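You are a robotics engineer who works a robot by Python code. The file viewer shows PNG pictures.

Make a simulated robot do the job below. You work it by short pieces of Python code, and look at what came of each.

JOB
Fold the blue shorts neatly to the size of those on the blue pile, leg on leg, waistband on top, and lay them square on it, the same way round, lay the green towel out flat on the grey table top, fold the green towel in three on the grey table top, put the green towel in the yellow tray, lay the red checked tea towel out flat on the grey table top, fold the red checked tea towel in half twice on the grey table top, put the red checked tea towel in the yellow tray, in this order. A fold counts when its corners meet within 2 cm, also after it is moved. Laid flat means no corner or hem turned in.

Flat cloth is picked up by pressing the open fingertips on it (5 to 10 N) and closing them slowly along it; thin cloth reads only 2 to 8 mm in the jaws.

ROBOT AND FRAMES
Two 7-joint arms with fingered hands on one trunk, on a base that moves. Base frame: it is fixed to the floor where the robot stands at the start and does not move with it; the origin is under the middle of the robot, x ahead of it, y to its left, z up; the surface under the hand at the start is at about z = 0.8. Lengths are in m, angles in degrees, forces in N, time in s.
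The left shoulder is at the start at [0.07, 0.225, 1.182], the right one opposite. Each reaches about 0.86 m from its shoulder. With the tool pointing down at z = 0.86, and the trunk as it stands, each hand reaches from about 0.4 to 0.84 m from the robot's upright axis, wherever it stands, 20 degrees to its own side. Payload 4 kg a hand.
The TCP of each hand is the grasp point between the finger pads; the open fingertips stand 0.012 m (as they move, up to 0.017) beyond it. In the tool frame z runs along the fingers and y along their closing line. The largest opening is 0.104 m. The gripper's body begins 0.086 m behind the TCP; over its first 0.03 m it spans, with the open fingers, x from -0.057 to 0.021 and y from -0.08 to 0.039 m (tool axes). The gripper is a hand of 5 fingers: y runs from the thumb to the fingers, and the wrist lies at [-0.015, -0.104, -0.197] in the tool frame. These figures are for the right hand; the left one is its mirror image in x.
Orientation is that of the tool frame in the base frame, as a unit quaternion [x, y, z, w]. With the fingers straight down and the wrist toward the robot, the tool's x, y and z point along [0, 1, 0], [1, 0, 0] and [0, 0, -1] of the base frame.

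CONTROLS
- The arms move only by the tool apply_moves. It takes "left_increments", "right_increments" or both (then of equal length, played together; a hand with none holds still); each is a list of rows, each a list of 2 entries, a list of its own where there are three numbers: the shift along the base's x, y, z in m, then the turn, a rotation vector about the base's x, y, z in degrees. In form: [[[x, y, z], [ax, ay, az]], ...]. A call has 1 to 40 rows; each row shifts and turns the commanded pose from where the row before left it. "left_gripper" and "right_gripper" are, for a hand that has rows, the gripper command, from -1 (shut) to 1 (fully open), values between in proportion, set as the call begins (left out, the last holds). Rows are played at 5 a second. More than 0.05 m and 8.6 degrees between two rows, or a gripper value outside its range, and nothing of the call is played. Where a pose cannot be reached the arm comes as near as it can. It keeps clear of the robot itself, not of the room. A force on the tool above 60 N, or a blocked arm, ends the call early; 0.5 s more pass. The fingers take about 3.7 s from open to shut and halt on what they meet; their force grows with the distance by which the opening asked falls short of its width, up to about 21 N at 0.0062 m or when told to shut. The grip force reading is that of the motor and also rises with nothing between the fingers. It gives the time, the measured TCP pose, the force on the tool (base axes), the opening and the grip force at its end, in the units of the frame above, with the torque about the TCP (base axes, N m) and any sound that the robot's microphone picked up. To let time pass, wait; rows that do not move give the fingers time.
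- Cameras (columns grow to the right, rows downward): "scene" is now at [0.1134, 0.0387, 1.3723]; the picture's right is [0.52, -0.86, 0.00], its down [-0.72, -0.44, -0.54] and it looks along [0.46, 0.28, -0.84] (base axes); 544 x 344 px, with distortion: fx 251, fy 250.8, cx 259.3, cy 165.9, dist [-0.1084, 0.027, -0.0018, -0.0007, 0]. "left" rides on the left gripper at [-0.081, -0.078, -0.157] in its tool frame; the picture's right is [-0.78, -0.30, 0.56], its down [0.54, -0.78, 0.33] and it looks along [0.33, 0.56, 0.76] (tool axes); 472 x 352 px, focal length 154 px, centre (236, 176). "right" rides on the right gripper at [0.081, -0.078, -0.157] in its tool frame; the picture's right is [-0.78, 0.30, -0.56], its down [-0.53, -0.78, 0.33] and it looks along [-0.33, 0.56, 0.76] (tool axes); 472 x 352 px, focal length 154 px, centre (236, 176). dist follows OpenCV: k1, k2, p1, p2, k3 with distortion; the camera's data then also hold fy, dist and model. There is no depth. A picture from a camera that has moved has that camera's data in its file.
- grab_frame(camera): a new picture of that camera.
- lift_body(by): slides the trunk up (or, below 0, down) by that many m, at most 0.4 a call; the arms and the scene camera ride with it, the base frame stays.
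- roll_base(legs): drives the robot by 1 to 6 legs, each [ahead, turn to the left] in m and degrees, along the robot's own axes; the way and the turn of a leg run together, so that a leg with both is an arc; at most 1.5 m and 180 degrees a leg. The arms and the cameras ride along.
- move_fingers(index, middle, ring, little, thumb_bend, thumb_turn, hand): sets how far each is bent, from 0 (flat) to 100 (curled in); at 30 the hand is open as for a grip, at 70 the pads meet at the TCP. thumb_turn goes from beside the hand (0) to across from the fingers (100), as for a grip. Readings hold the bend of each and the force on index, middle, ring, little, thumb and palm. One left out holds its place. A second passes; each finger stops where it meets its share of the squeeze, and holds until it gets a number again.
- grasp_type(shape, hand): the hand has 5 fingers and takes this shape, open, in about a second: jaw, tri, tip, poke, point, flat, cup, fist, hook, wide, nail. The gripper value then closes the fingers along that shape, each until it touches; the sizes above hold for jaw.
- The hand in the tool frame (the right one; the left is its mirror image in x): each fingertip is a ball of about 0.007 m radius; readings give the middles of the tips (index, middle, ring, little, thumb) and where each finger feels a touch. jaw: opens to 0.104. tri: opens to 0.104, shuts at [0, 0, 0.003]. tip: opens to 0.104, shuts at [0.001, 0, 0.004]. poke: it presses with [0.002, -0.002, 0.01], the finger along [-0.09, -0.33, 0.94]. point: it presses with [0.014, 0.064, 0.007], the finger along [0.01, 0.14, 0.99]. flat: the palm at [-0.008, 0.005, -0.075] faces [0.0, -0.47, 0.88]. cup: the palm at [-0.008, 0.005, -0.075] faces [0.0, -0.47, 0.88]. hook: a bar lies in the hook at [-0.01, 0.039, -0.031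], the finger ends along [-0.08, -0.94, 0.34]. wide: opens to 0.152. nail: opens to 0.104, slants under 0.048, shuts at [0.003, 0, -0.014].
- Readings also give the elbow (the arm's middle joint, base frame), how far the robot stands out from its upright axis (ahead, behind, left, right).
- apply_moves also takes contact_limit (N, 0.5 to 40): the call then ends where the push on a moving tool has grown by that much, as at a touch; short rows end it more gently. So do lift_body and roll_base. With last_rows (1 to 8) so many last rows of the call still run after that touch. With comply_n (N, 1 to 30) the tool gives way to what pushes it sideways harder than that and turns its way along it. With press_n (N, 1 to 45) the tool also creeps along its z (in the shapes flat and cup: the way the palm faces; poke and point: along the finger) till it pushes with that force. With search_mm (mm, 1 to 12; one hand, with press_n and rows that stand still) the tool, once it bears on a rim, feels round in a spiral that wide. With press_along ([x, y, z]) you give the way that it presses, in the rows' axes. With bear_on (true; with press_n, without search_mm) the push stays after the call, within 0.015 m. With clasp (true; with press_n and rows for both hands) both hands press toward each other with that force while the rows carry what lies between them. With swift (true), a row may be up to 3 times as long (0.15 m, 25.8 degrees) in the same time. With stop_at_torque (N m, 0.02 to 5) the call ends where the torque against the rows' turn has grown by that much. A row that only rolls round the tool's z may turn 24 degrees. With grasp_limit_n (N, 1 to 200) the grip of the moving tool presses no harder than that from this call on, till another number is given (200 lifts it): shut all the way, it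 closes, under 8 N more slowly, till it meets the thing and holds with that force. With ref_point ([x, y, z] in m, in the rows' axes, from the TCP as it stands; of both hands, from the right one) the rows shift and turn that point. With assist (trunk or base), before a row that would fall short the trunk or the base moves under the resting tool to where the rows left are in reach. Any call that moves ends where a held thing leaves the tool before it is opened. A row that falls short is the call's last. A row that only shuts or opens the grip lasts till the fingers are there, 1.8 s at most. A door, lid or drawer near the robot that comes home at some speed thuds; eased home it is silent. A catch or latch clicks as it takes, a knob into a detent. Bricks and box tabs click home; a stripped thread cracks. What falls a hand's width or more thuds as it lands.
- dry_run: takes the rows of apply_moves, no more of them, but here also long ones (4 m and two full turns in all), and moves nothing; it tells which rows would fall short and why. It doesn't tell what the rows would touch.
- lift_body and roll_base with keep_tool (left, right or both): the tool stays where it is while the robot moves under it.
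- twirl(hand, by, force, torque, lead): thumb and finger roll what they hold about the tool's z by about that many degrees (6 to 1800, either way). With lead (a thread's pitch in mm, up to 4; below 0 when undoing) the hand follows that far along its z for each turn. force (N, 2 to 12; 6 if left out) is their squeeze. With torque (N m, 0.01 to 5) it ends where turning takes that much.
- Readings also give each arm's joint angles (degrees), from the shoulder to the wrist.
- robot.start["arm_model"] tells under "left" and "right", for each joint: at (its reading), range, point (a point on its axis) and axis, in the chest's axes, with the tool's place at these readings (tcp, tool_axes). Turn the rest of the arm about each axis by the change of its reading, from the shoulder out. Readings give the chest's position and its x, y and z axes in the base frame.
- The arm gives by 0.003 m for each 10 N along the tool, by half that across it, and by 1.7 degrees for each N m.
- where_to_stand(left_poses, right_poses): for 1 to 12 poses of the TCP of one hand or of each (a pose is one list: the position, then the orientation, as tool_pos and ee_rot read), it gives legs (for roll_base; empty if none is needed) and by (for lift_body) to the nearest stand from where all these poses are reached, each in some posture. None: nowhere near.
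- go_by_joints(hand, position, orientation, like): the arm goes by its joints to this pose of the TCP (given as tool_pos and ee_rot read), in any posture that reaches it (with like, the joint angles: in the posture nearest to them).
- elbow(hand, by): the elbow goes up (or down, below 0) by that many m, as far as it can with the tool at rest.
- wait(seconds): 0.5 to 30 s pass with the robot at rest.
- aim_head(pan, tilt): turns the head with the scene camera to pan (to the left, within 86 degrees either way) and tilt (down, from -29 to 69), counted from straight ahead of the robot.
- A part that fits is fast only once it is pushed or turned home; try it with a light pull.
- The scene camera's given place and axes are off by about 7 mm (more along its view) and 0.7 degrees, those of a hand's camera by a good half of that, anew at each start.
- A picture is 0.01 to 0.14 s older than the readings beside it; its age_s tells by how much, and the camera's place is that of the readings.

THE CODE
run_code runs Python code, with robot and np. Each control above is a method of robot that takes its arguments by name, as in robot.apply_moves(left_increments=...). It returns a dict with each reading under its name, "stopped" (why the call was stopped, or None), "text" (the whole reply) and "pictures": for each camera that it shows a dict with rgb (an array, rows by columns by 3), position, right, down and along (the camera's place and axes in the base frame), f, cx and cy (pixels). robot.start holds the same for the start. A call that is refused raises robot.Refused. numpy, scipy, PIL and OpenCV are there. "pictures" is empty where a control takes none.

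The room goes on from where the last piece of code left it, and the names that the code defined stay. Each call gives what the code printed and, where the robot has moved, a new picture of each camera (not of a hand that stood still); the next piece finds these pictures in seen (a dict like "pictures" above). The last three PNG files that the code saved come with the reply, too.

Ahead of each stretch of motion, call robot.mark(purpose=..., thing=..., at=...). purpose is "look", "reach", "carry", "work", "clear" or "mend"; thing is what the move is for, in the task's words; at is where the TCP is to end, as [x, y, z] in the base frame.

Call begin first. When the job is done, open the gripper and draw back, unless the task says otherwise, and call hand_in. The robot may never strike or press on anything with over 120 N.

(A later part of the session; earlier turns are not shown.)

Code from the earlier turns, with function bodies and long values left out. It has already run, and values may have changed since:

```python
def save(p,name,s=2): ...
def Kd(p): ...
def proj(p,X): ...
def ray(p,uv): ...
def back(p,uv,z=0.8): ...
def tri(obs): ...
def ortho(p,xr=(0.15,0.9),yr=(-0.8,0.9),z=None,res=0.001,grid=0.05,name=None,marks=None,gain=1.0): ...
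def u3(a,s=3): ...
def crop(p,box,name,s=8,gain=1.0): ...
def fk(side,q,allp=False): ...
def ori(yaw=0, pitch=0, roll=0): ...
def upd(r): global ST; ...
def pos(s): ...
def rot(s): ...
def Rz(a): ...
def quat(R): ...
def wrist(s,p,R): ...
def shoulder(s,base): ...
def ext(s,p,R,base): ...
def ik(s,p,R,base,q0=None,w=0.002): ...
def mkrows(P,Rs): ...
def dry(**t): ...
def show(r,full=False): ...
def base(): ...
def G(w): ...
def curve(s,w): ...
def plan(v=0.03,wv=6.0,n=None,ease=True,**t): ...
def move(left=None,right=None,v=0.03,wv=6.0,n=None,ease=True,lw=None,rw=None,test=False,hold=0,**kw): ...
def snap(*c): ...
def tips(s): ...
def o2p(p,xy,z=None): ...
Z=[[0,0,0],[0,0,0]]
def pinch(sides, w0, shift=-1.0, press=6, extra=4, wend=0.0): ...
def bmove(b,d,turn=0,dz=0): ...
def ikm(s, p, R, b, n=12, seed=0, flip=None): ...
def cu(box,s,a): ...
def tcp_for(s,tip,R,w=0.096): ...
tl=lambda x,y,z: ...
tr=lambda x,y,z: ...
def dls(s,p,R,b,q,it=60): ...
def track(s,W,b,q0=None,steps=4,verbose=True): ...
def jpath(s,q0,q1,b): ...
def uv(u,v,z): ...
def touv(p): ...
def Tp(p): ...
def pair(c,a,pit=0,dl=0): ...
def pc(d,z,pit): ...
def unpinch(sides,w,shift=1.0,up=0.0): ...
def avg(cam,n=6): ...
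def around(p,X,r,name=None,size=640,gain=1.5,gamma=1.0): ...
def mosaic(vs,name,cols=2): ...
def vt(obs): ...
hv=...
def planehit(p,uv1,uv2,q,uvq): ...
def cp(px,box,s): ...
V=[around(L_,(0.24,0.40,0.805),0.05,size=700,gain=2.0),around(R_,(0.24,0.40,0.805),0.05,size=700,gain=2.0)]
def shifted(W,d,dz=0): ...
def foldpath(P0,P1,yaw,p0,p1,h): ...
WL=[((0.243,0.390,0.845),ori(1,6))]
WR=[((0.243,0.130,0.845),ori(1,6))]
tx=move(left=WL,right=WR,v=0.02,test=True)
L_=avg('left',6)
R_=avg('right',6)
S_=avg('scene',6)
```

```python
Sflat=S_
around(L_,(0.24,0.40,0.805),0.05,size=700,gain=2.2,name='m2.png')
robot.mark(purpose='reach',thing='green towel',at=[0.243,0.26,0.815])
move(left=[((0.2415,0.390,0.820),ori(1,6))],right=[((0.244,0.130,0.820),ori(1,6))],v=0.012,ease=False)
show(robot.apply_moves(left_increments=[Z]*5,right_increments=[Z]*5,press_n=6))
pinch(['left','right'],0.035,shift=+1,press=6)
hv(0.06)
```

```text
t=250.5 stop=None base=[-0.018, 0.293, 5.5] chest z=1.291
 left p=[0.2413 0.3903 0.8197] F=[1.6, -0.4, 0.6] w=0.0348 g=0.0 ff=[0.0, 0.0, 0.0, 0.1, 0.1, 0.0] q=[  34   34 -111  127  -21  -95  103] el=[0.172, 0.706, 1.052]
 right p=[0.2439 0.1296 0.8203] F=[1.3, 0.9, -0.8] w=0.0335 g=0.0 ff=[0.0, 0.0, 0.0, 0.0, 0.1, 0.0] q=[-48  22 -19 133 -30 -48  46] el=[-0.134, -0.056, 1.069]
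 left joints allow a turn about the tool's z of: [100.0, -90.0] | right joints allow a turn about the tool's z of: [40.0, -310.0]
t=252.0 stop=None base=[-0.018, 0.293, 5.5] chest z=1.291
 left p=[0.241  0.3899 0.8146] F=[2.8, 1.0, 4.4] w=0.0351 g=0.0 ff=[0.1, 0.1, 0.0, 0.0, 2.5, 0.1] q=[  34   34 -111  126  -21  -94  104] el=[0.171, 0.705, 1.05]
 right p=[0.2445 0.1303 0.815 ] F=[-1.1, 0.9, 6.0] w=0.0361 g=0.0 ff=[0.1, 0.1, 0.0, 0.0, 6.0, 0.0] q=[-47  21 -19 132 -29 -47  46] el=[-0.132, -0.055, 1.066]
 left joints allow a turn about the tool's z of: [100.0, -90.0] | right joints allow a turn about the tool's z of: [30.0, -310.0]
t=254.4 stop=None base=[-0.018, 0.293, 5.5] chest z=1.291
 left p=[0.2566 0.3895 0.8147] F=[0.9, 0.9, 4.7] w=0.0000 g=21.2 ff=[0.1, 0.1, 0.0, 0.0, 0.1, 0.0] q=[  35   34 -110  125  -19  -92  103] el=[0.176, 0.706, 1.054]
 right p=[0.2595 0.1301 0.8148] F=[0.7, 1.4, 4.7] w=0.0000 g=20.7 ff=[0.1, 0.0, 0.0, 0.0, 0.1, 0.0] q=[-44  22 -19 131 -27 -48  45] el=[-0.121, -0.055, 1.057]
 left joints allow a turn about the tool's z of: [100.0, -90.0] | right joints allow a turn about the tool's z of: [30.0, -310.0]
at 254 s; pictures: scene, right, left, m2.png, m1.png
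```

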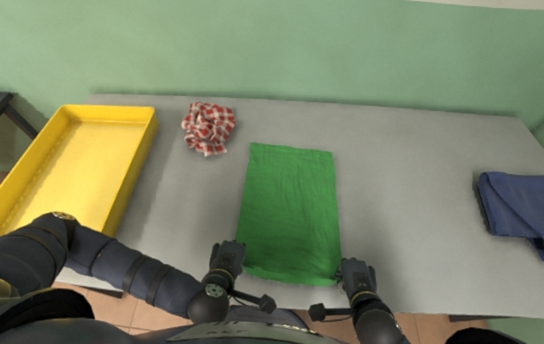

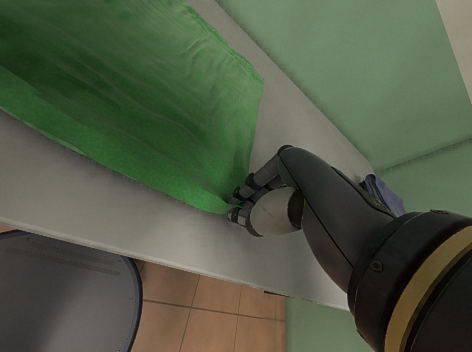

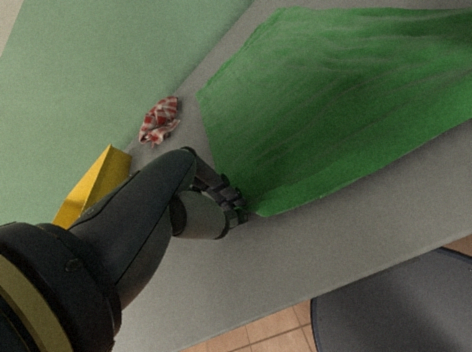

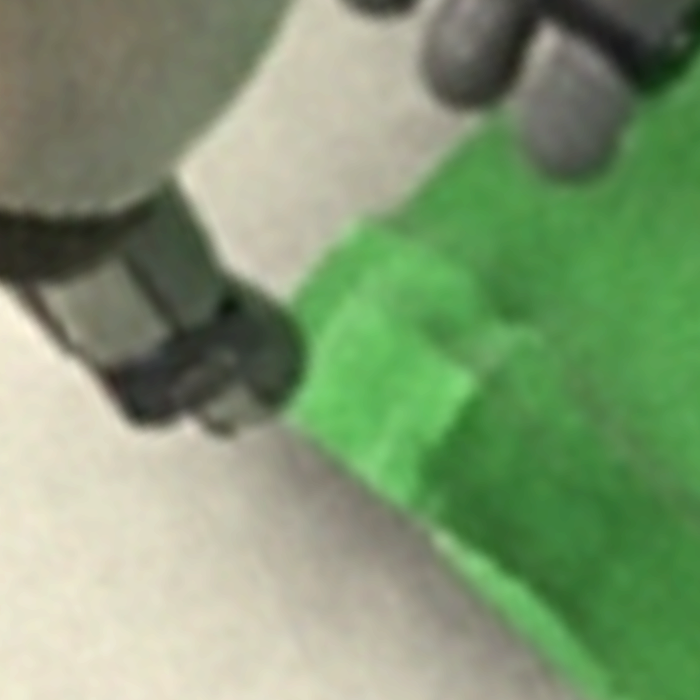

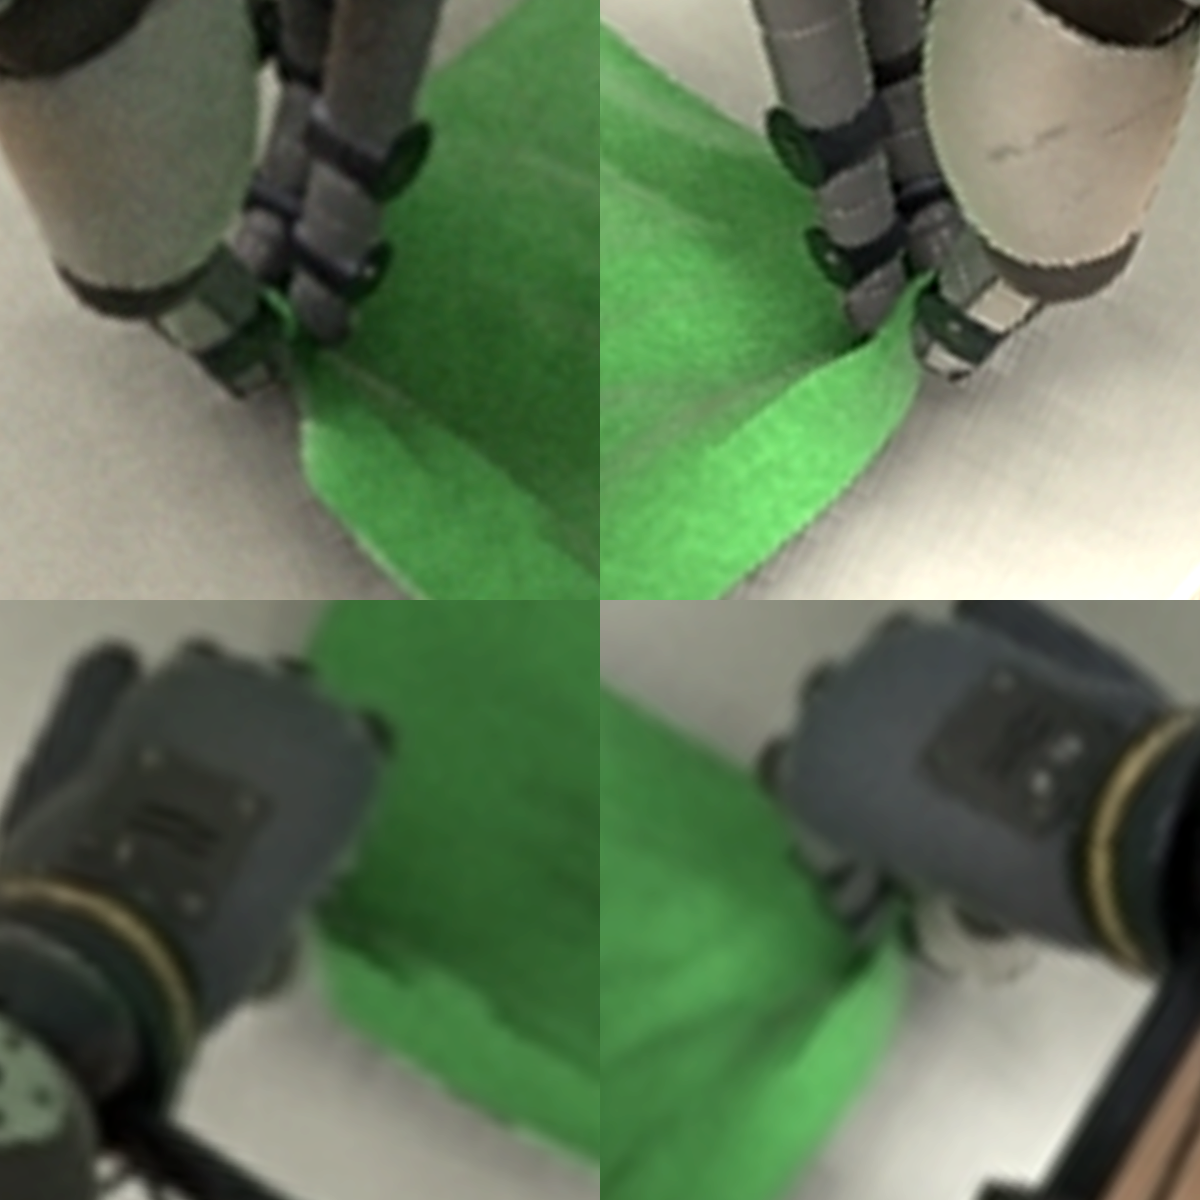

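```python
def foldpath(P0,P1,y0,y1,p0,p1,h):
    P0=np.array(P0,float);P1=np.array(P1,float); W=[]
    for f,hh,g in [(0.13,0.5,0.1),(0.5,1.0,0.5),(0.83,0.55,0.9),(1,0,1)]:
        p=P0+(P1-P0)*f; p[2]+=h*hh; W.append((p,ori(y0+(y1-y0)*g,p0+(p1-p0)*g)))
    return W
WL=foldpath(pos('left'),(0.475,0.409,0.838),1,3,6,-35,0.065)
WR=foldpath(pos('right'),(0.485,0.152,0.838),1,3,6,-35,0.065)
tx=move(left=WL,right=WR,v=0.022,test=True)
if 'every row' in tx:
    robot.mark(purpose='work',thing='green towel',at=[0.48,0.28,0.838])
    move(left=WL,right=WR,v=0.022)
    hv(0.09)
    ortho(S_,name='o.png',xr=(0.25,0.8),yr=(0.05,0.5),res=0.0006,gain=1.3,z=0.806)
```

```text
15 rows: every row is in reach
t=257.9 stop=None base=[-0.018, 0.293, 5.5] chest z=1.291
 left p=[0.475  0.4093 0.8363] F=[-0.3, 0.2, 0.7] w=0.0000 g=21.3 ff=[0.0, 0.1, 0.0, 0.0, 0.1, 0.0] q=[ 58  20 -81  74  60 -78  53] el=[0.292, 0.645, 1.125]
 right p=[0.4844 0.1517 0.8347] F=[1.1, -1.6, 1.8] w=0.0000 g=21.0 ff=[0.0, 0.0, 0.0, 0.0, 0.0, 0.1] q=[  25   14  -21   83   20 -101   20] el=[0.23, 0.021, 1.007]
 left joints allow a turn about the tool's z of: [90.0, -80.0] | right joints allow a turn about the tool's z of: [60.0, -100.0]
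at 258 s; pictures: scene, right, left, m1.png, o.png
```

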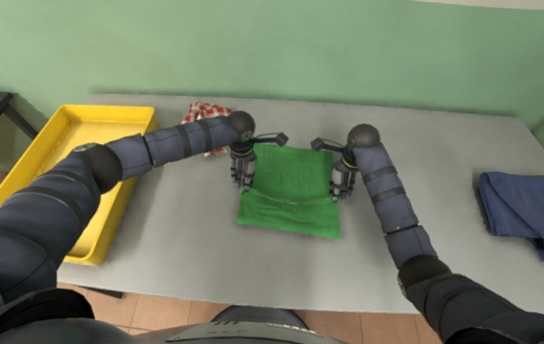

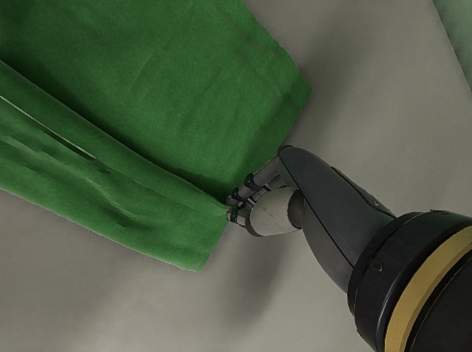

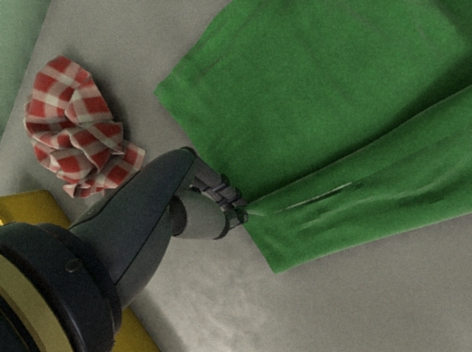

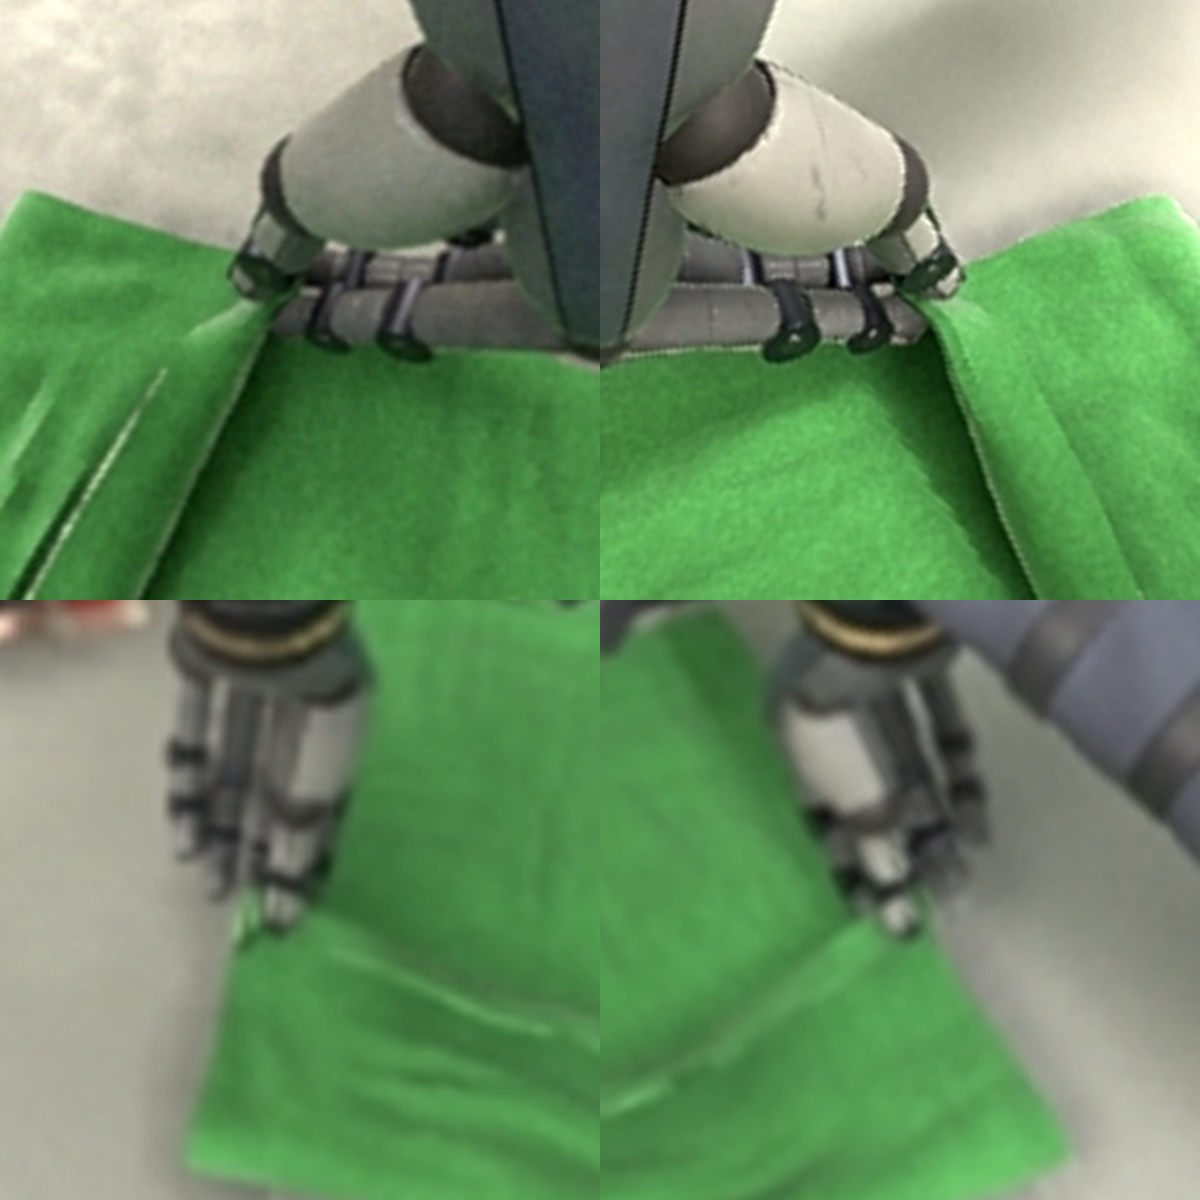

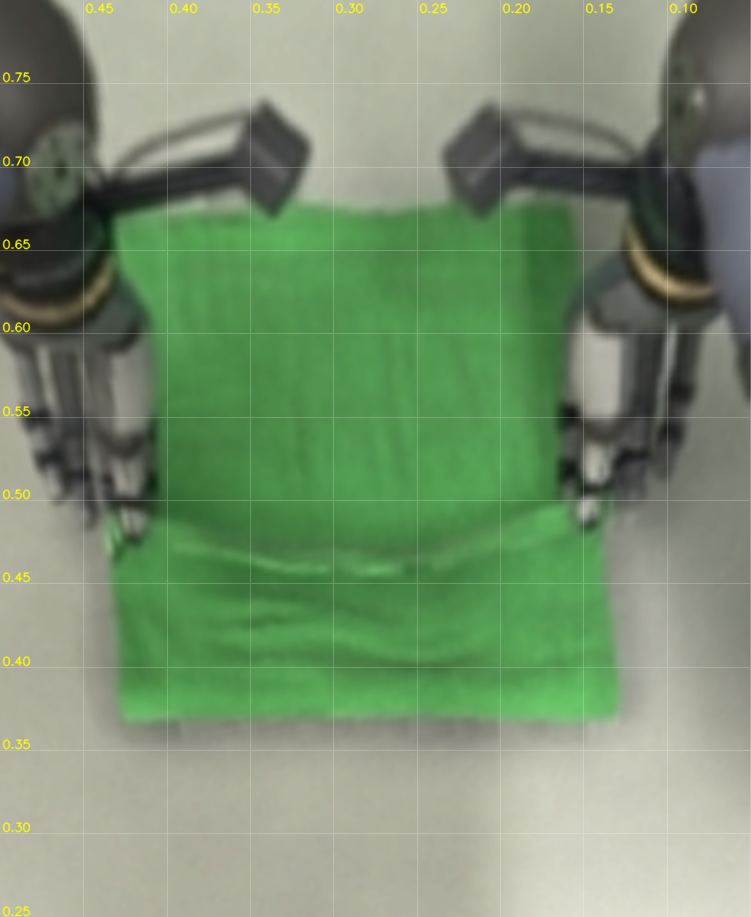

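```python
a=ortho(L_,name='ol.png',xr=(0.32,0.74),yr=(0.08,0.5),res=0.0005,gain=1.8,z=0.805)
b=ortho(R_,name='or.png',xr=(0.32,0.74),yr=(0.08,0.5),res=0.0005,gain=1.8,z=0.805)
```

```text
at 258 s; pictures: ol.png, or.png
```

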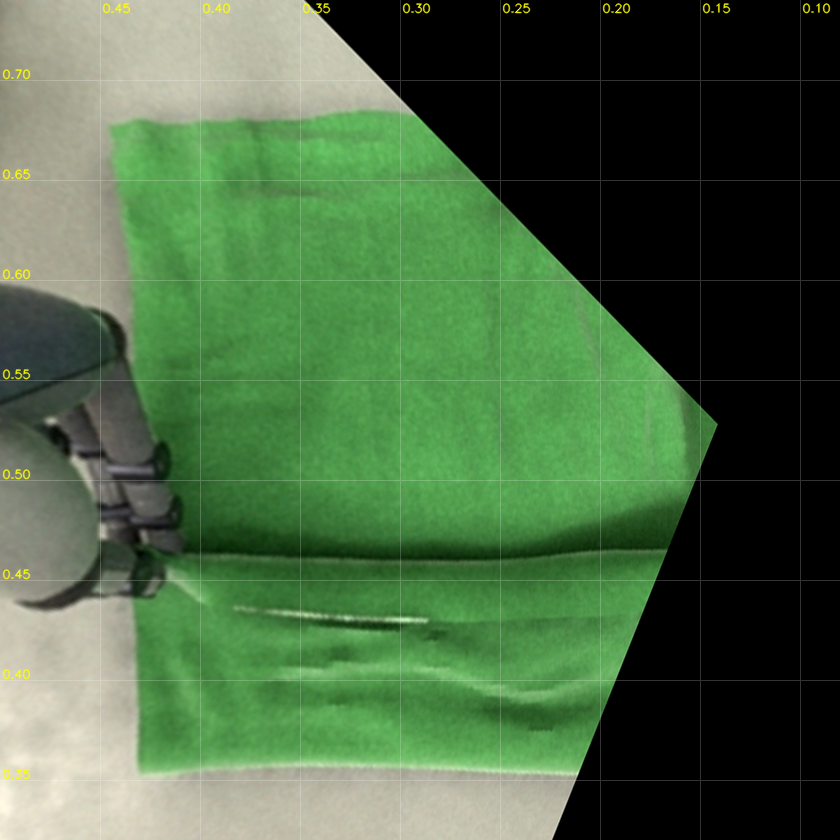

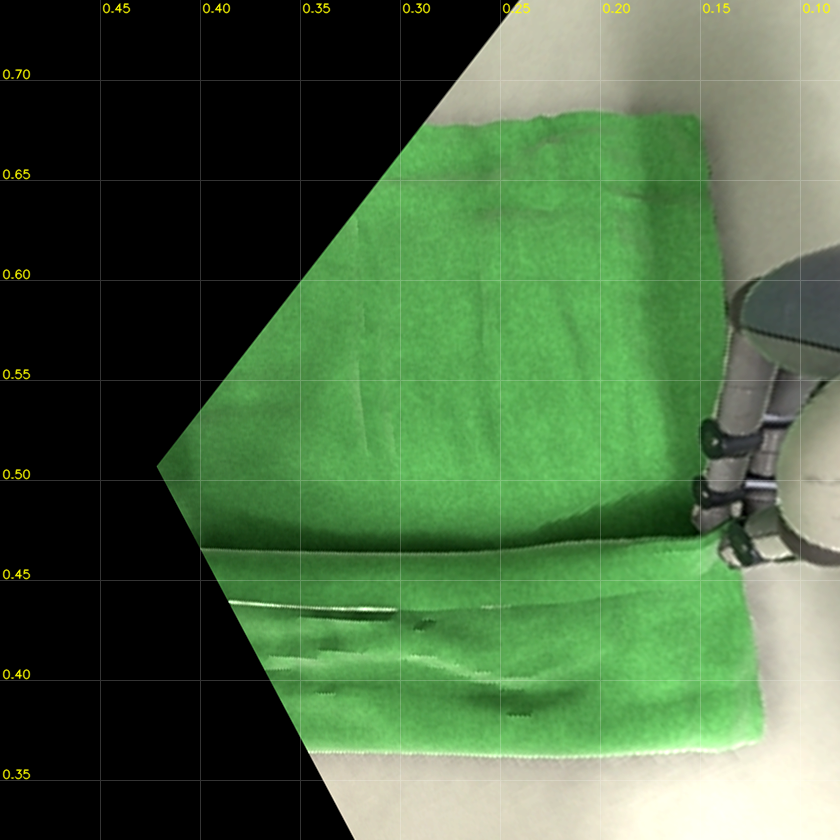

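```python
WL=[((0.488,0.417,0.835),ori(3,-37)),((0.496,0.4175,0.826),ori(3,-40))]
WR=[((0.494,0.1485,0.835),ori(3,-37)),((0.502,0.149,0.826),ori(3,-40))]
tx=move(left=WL,right=WR,v=0.008,test=True)
if 'every row' in tx:
    robot.mark(purpose='work',thing='green towel',at=[0.499,0.283,0.826])
    move(left=WL,right=WR,v=0.008)
    L_=avg('left',4);R_=avg('right',4);S_=avg('scene',4)
    ortho(S_,name='o.png',xr=(0.32,0.74),yr=(0.08,0.5),res=0.0006,gain=1.3,z=0.808)
    a=ortho(L_,name='ol.png',xr=(0.32,0.74),yr=(0.08,0.5),res=0.0006,gain=1.8,z=0.808)
    b=ortho(R_,name='or.png',xr=(0.32,0.74),yr=(0.08,0.5),res=0.0006,gain=1.8,z=0.808)
```

```text
6 rows: every row is in reach
t=259.5 stop=None base=[-0.018, 0.293, 5.5] chest z=1.291
 left p=[0.4958 0.4163 0.8262] F=[-1.5, -2.6, 1.7] w=0.0000 g=21.3 ff=[0.0, 0.0, 0.1, 0.1, 0.1, 0.0] q=[ 59  15 -80  61  65 -79  44] el=[0.304, 0.617, 1.126]
 right p=[0.5024 0.1482 0.8255] F=[1.5, 0.9, 0.9] w=0.0000 g=20.6 ff=[0.1, 0.0, 0.1, 0.1, 0.0, 0.1] q=[  31   13  -23   72   23 -100   19] el=[0.259, 0.028, 1.024]
 left joints allow a turn about the tool's z of: [60.0, -60.0] | right joints allow a turn about the tool's z of: [80.0, -70.0]
at 260 s; pictures: scene, right, left, o.png, ol.png, or.png
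```

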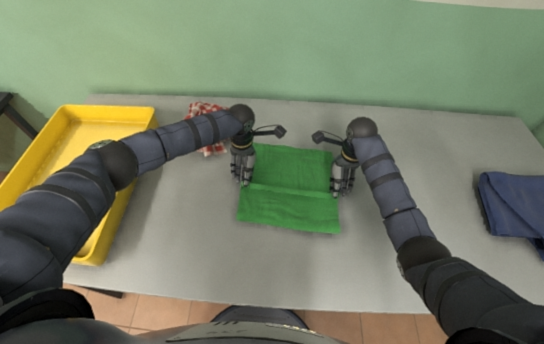

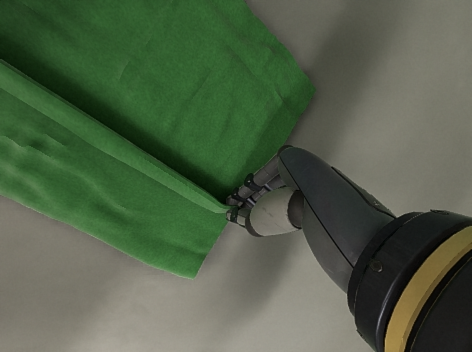

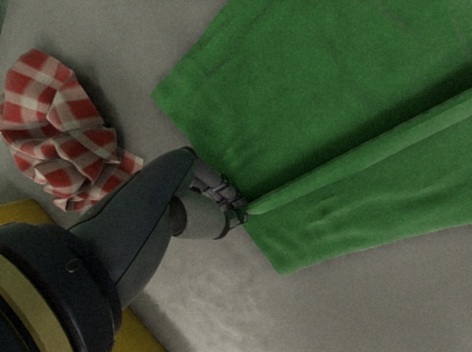

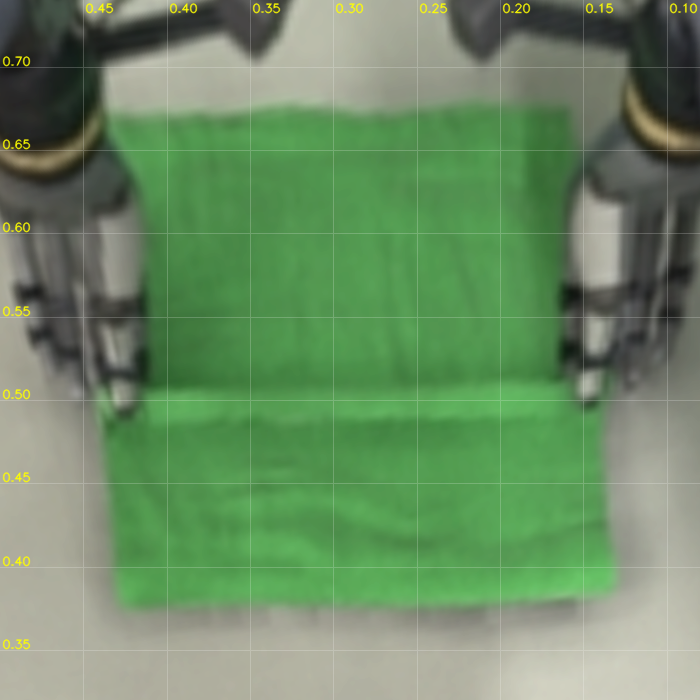

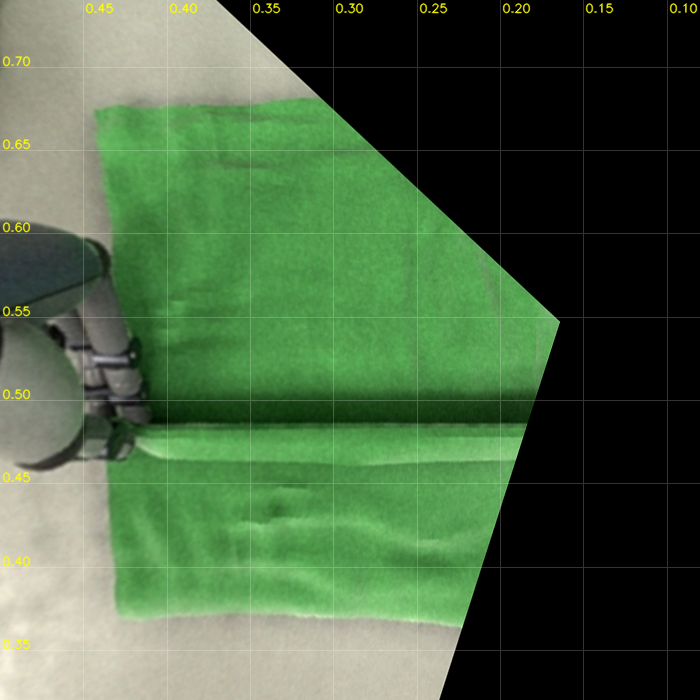

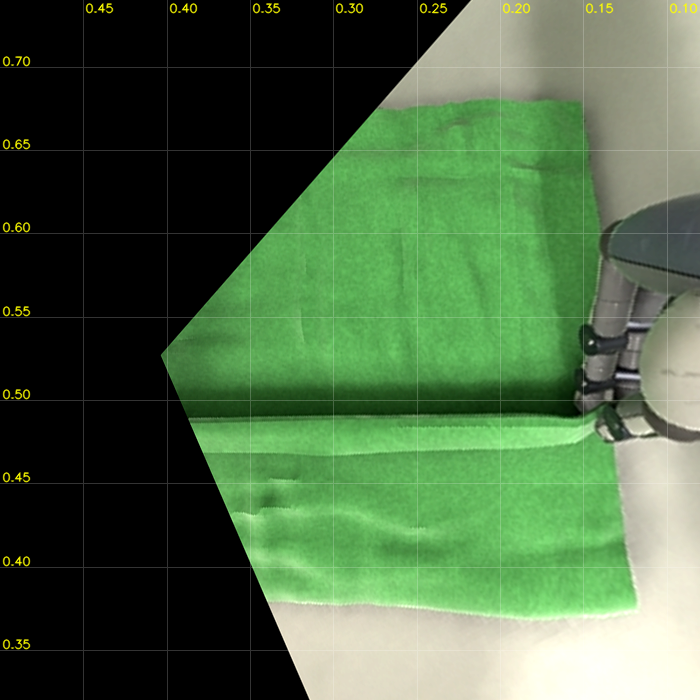

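```python
L_=avg('left',10);R_=avg('right',6);S_=avg('scene',8)
V=[around(L_,pos('left')+[0,-0.03,0],0.055,size=700,gain=2.4),around(R_,pos('right')+[0,0.03,0],0.055,size=700,gain=2.2),around(S_,pos('left')+[0,-0.04,0],0.08,size=700,gain=1.7),around(S_,pos('right')+[0,0.04,0],0.08,size=700,gain=1.7)]
mosaic(V,'m1.png')
crop(R_,(0,30,260,250),'c.png',5,2.2)
```

```text
at 260 s; pictures: m1.png, c.png
```

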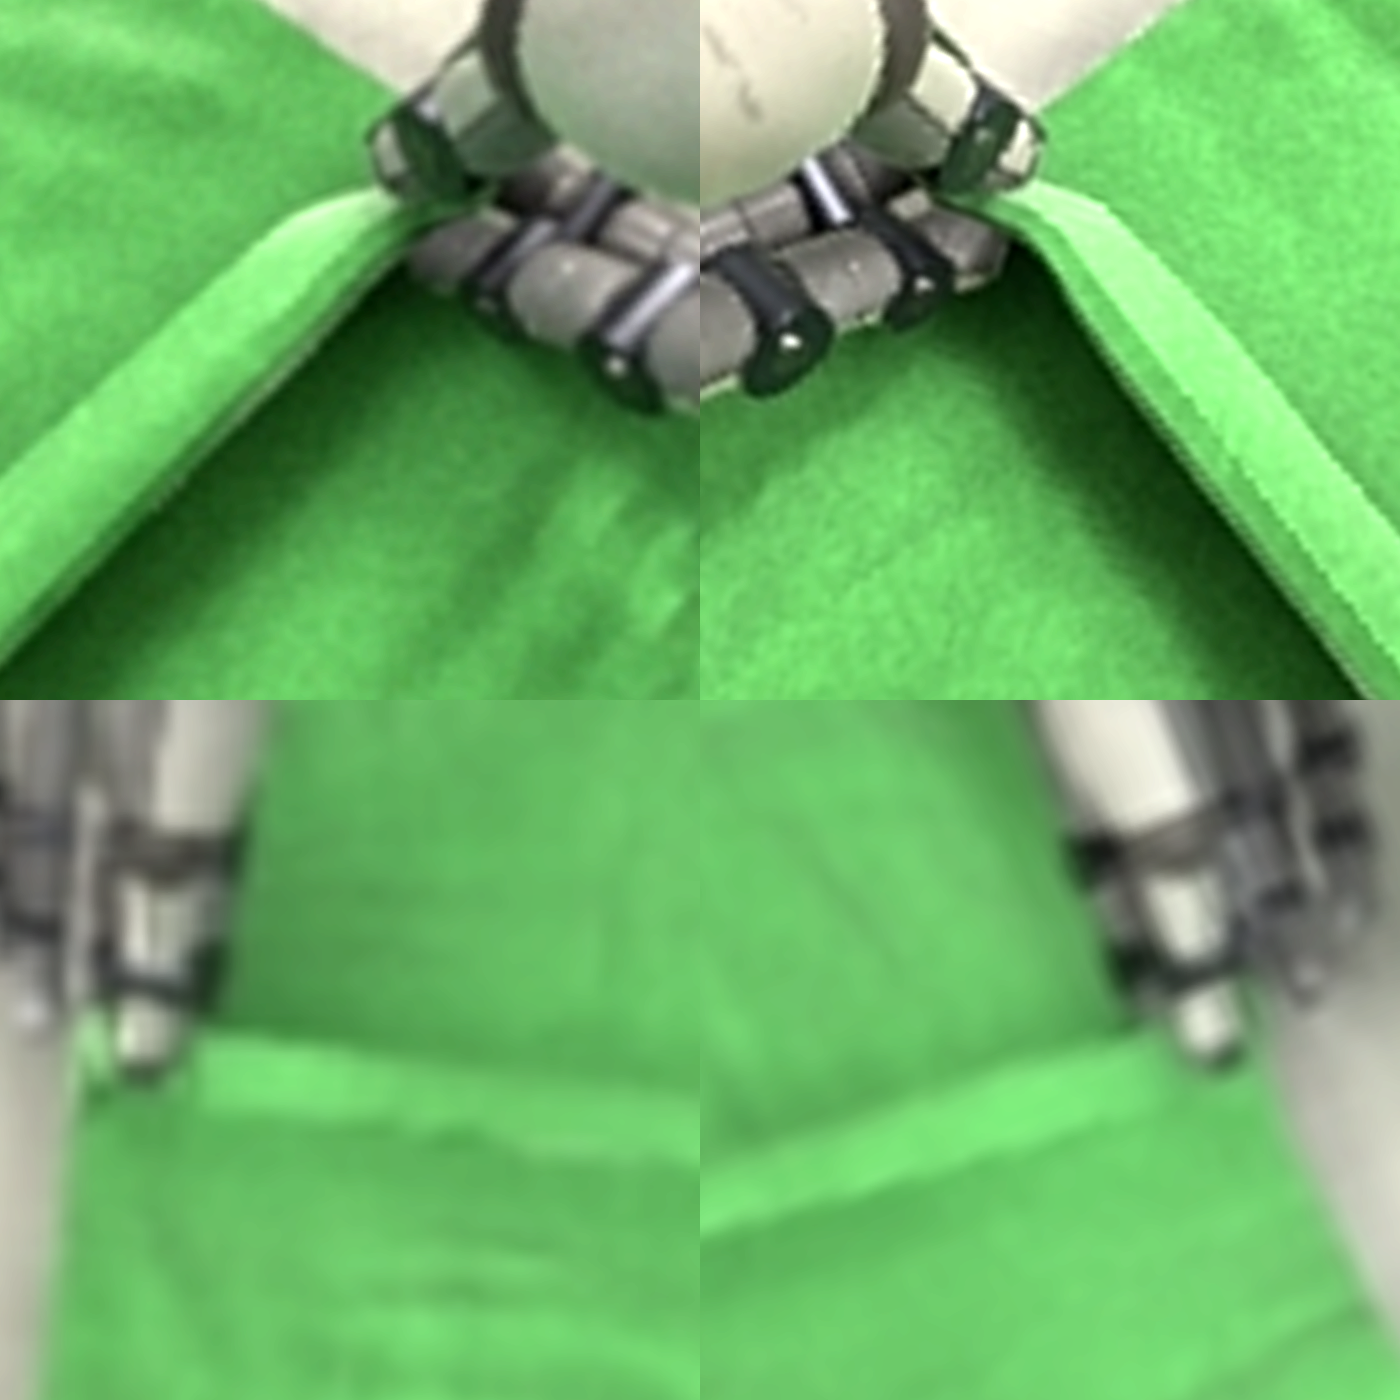

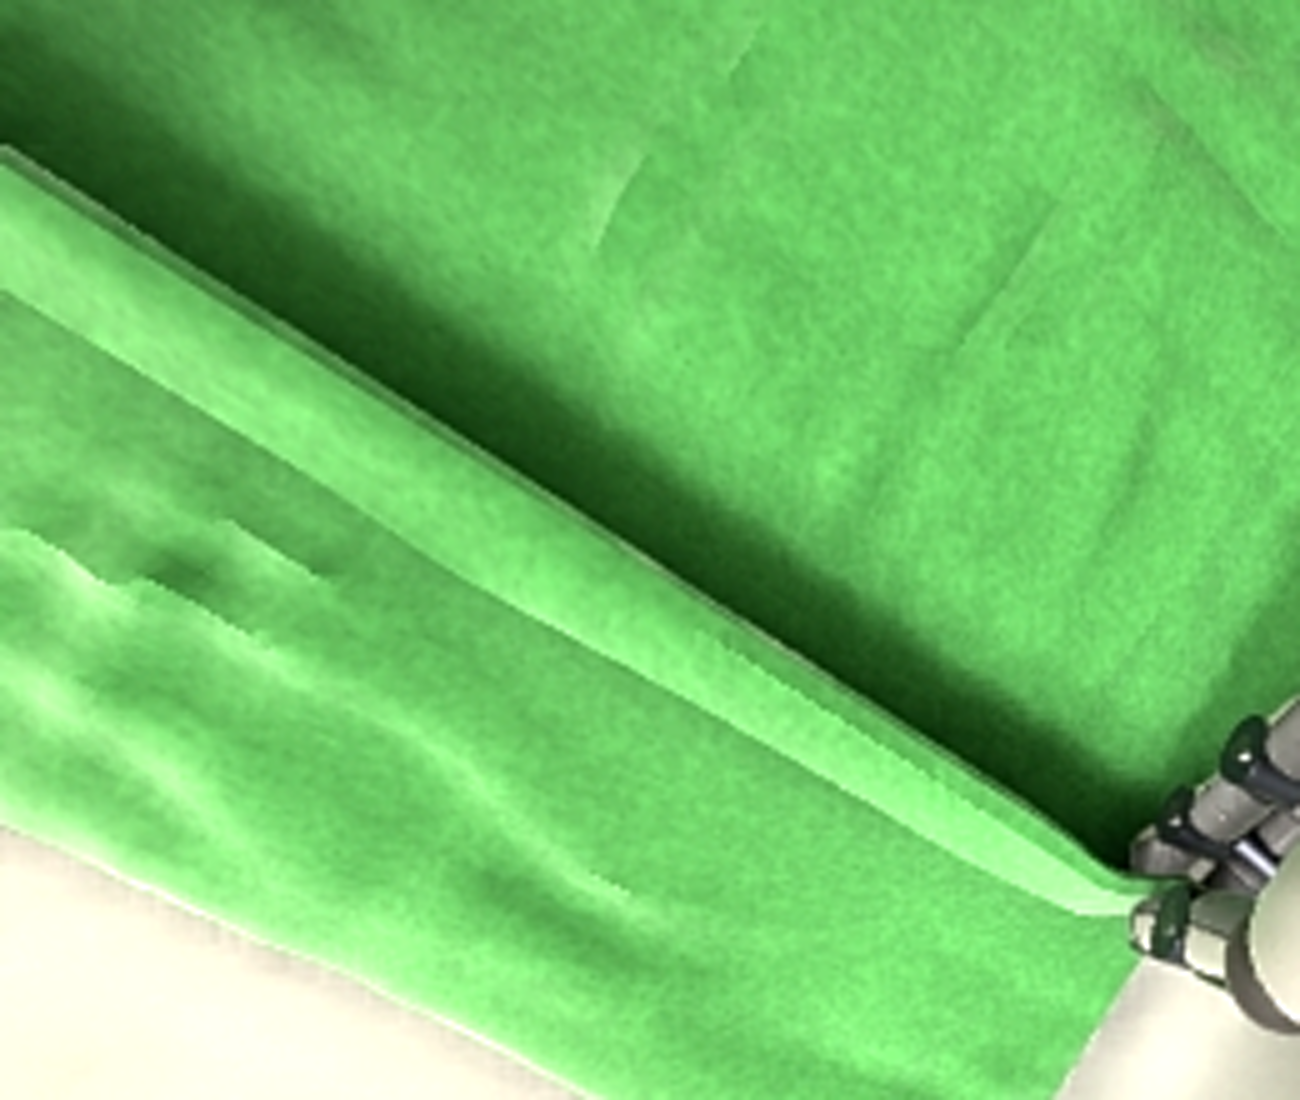

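```python
robot.mark(purpose='work',thing='green towel',at=[0.498,0.283,0.826])
move(left=[((0.495,0.4115,0.826),ori(3,-42))],right=[((0.501,0.153,0.826),ori(3,-42))],v=0.004,wv=2,ease=False,hold=2)
L_=avg('left',4);R_=avg('right',4);S_=avg('scene',4)
ortho(S_,name='o.png',xr=(0.32,0.74),yr=(0.08,0.5),res=0.0006,gain=1.3,z=0.808)
crop(R_,(0,30,260,250),'c.png',5,2.2)
```

```text
t=260.5 stop=None base=[-0.018, 0.293, 5.5] chest z=1.292
 left p=[0.4953 0.413  0.8259] F=[-0.4, 0.4, 0.7] w=0.0000 g=21.4 ff=[0.0, 0.0, 0.0, 0.0, 0.1, 0.1] q=[ 59  13 -79  57  66 -80  41] el=[0.307, 0.606, 1.126]
 right p=[0.5001 0.1539 0.827 ] F=[1.7, 0.2, 2.3] w=0.0000 g=21.3 ff=[0.1, 0.0, 0.1, 0.1, 0.0, 0.0] q=[  33   13  -25   70   25 -100   20] el=[0.265, 0.028, 1.029]
 left joints allow a turn about the tool's z of: [60.0, -50.0] | right joints allow a turn about the tool's z of: [50.0, -70.0]
at 261 s; pictures: scene, right, left, o.png, c.png
```

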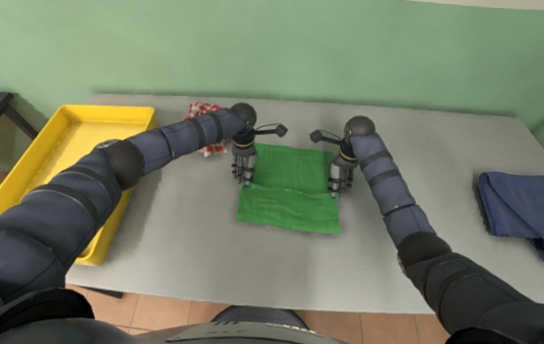

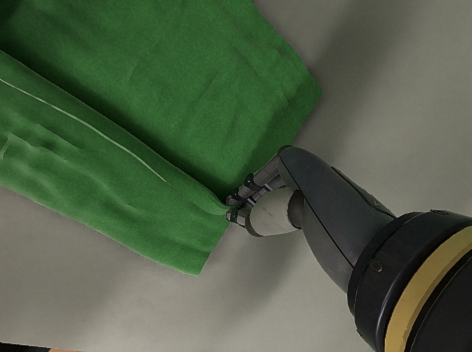

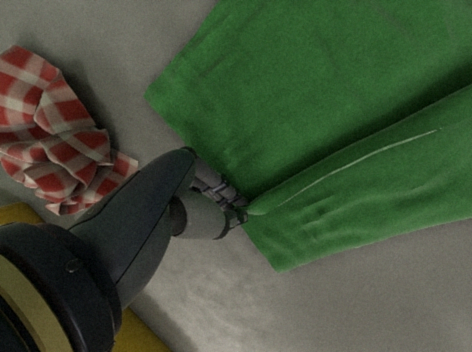

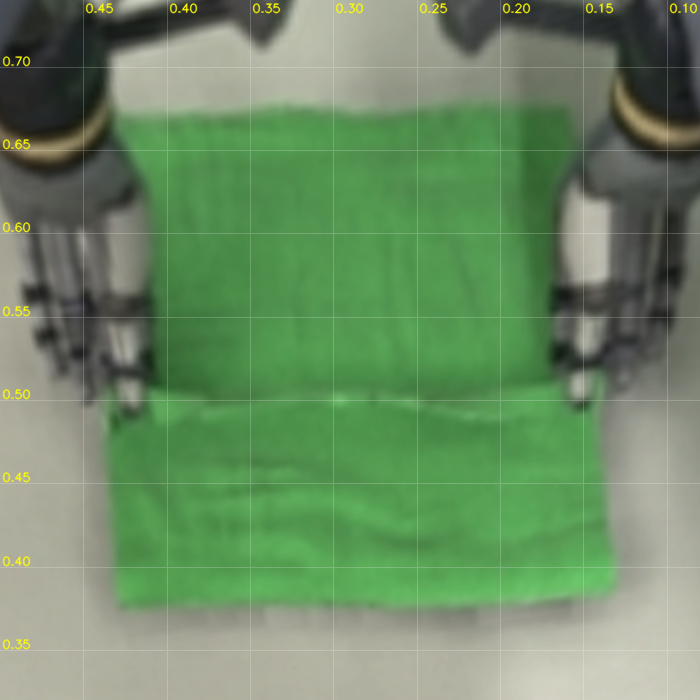

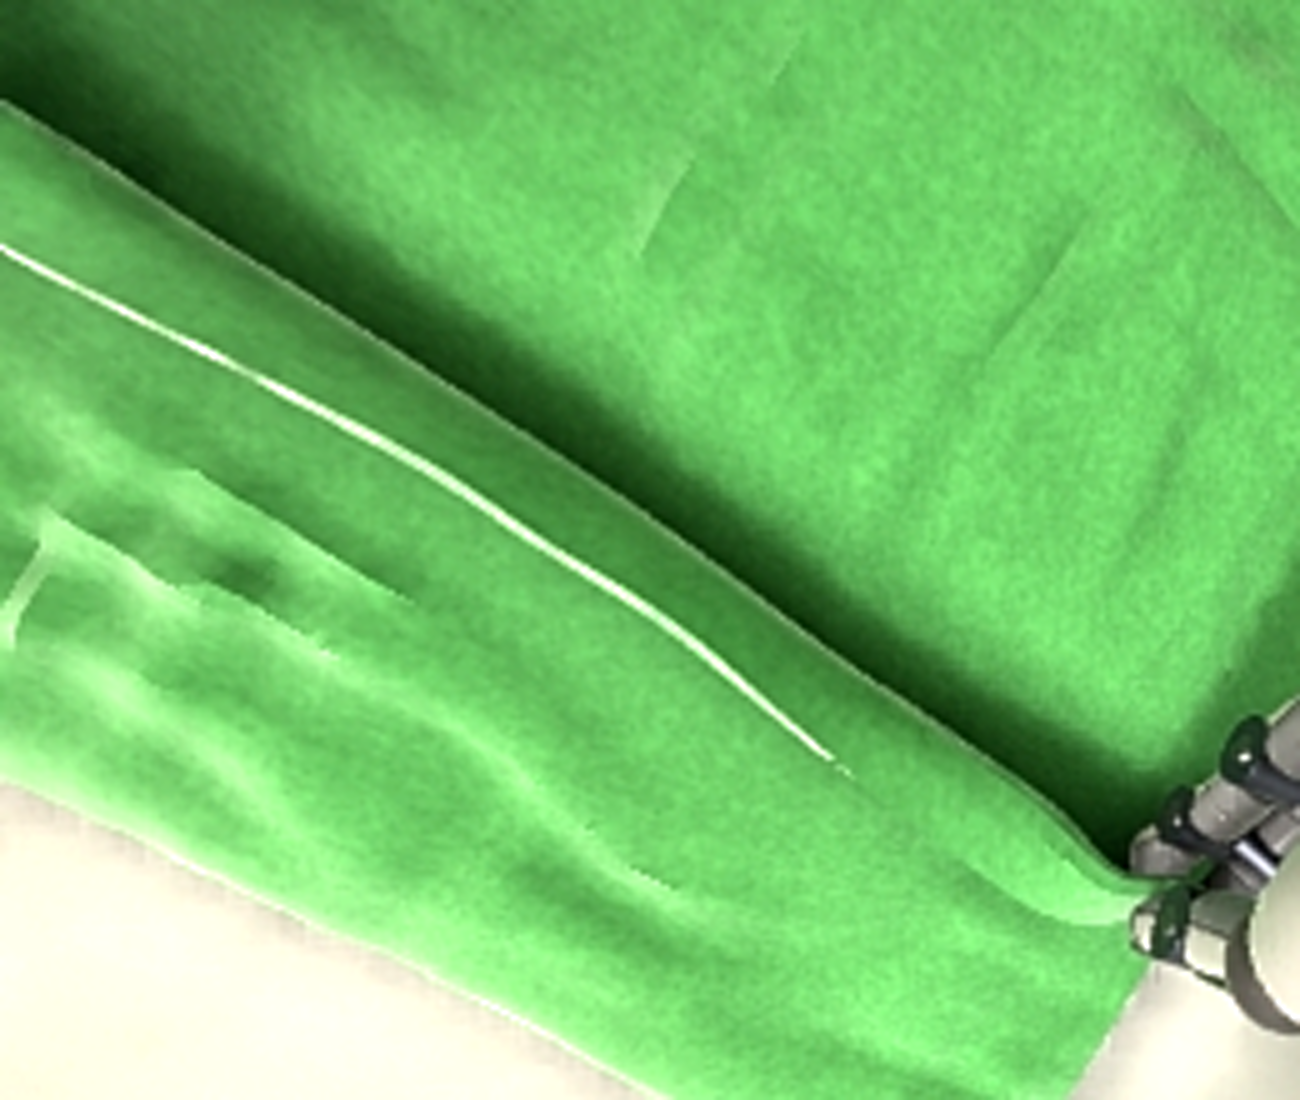

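```python
robot.mark(purpose='clear',thing='green towel',at=[0.53,0.283,0.87])
unpinch(['left','right'],0.028,shift=-0.7,up=0.009)
pl,pr=pos('left'),pos('right')
WL=[(pl+[0.022,0.002,0.012],ori(3,-41)),(pl+[0.05,0.003,0.035],ori(3,-33)),((0.62,0.419,0.875),ori(2,-14)),((0.662,0.420,0.85),ori(2,-6))]
WR=[(pr+[0.022,-0.002,0.012],ori(3,-41)),(pr+[0.05,0.0,0.035],ori(3,-33)),((0.625,0.168,0.875),ori(2,-14)),((0.667,0.172,0.85),ori(2,-6))]
tx=move(left=WL,right=WR,v=0.02,test=True)
if 'every row' in tx:
    robot.mark(purpose='reach',thing='green towel',at=[0.665,0.296,0.85])
    move(left=WL,right=WR,v=0.02,lw=0.035,rw=0.035)
    L_=avg('left',4);R_=avg('right',4);S_=avg('scene',4)
    ortho(S_,name='o.png',xr=(0.32,0.74),yr=(0.08,0.5),res=0.0006,gain=1.3,z=0.808)
    a=ortho(L_,name='ol.png',xr=(0.46,0.74),yr=(0.22,0.5),res=0.0004,gain=1.8,z=0.804,grid=0.02,marks=tips('left'))
    b=ortho(R_,name='or.png',xr=(0.46,0.74),yr=(0.08,0.36),res=0.0004,gain=1.8,z=0.804,grid=0.02,marks=tips('right'))
```

```text
t=262.0 stop=None base=[-0.018, 0.293, 5.5] chest z=1.292
 left p=[0.4853 0.412  0.835 ] F=[-0.2, -0.3, 0.8] w=0.0302 g=0.0 ff=[0.1, 0.0, 0.1, 0.0, 0.0, 0.1] q=[ 59  15 -79  62  66 -81  44] el=[0.3039, 0.618, 1.127]
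 right p=[0.4903 0.1533 0.8357] F=[0.9, -0.5, 0.9] w=0.0286 g=0.1 ff=[0.1, 0.0, 0.0, 0.0, 0.0, 0.0] q=[  31   14  -24   74   26 -103   21] el=[0.258, 0.023, 1.025]
 left joints allow a turn about the tool's z of: [70.0, -60.0] | right joints allow a turn about the tool's z of: [90.0, -80.0]
12 rows: every row is in reach
t=265.0 stop=None base=[-0.018, 0.293, 5.5] chest z=1.291
 left p=[0.6616 0.4207 0.8504] F=[0.1, 0.7, 0.9] w=0.0356 g=0.1 ff=[0.1, 0.0, 0.1, 0.0, 0.1, 0.0] q=[ 63  10 -81  48  44 -52  46] el=[0.322, 0.586, 1.143]
 right p=[0.6672 0.1718 0.8497] F=[1.2, 0.1, -0.1] w=0.0335 g=0.0 ff=[0.1, 0.1, 0.0, 0.0, 0.0, 0.0] q=[ 39  10 -26  62  13 -66  22] el=[0.294, 0.045, 1.049]
 left joints allow a turn about the tool's z of: [40.0, -40.0] | right joints allow a turn about the tool's z of: [70.0, -60.0]
at 265 s; pictures: scene, right, left, o.png, ol.png, or.png
```

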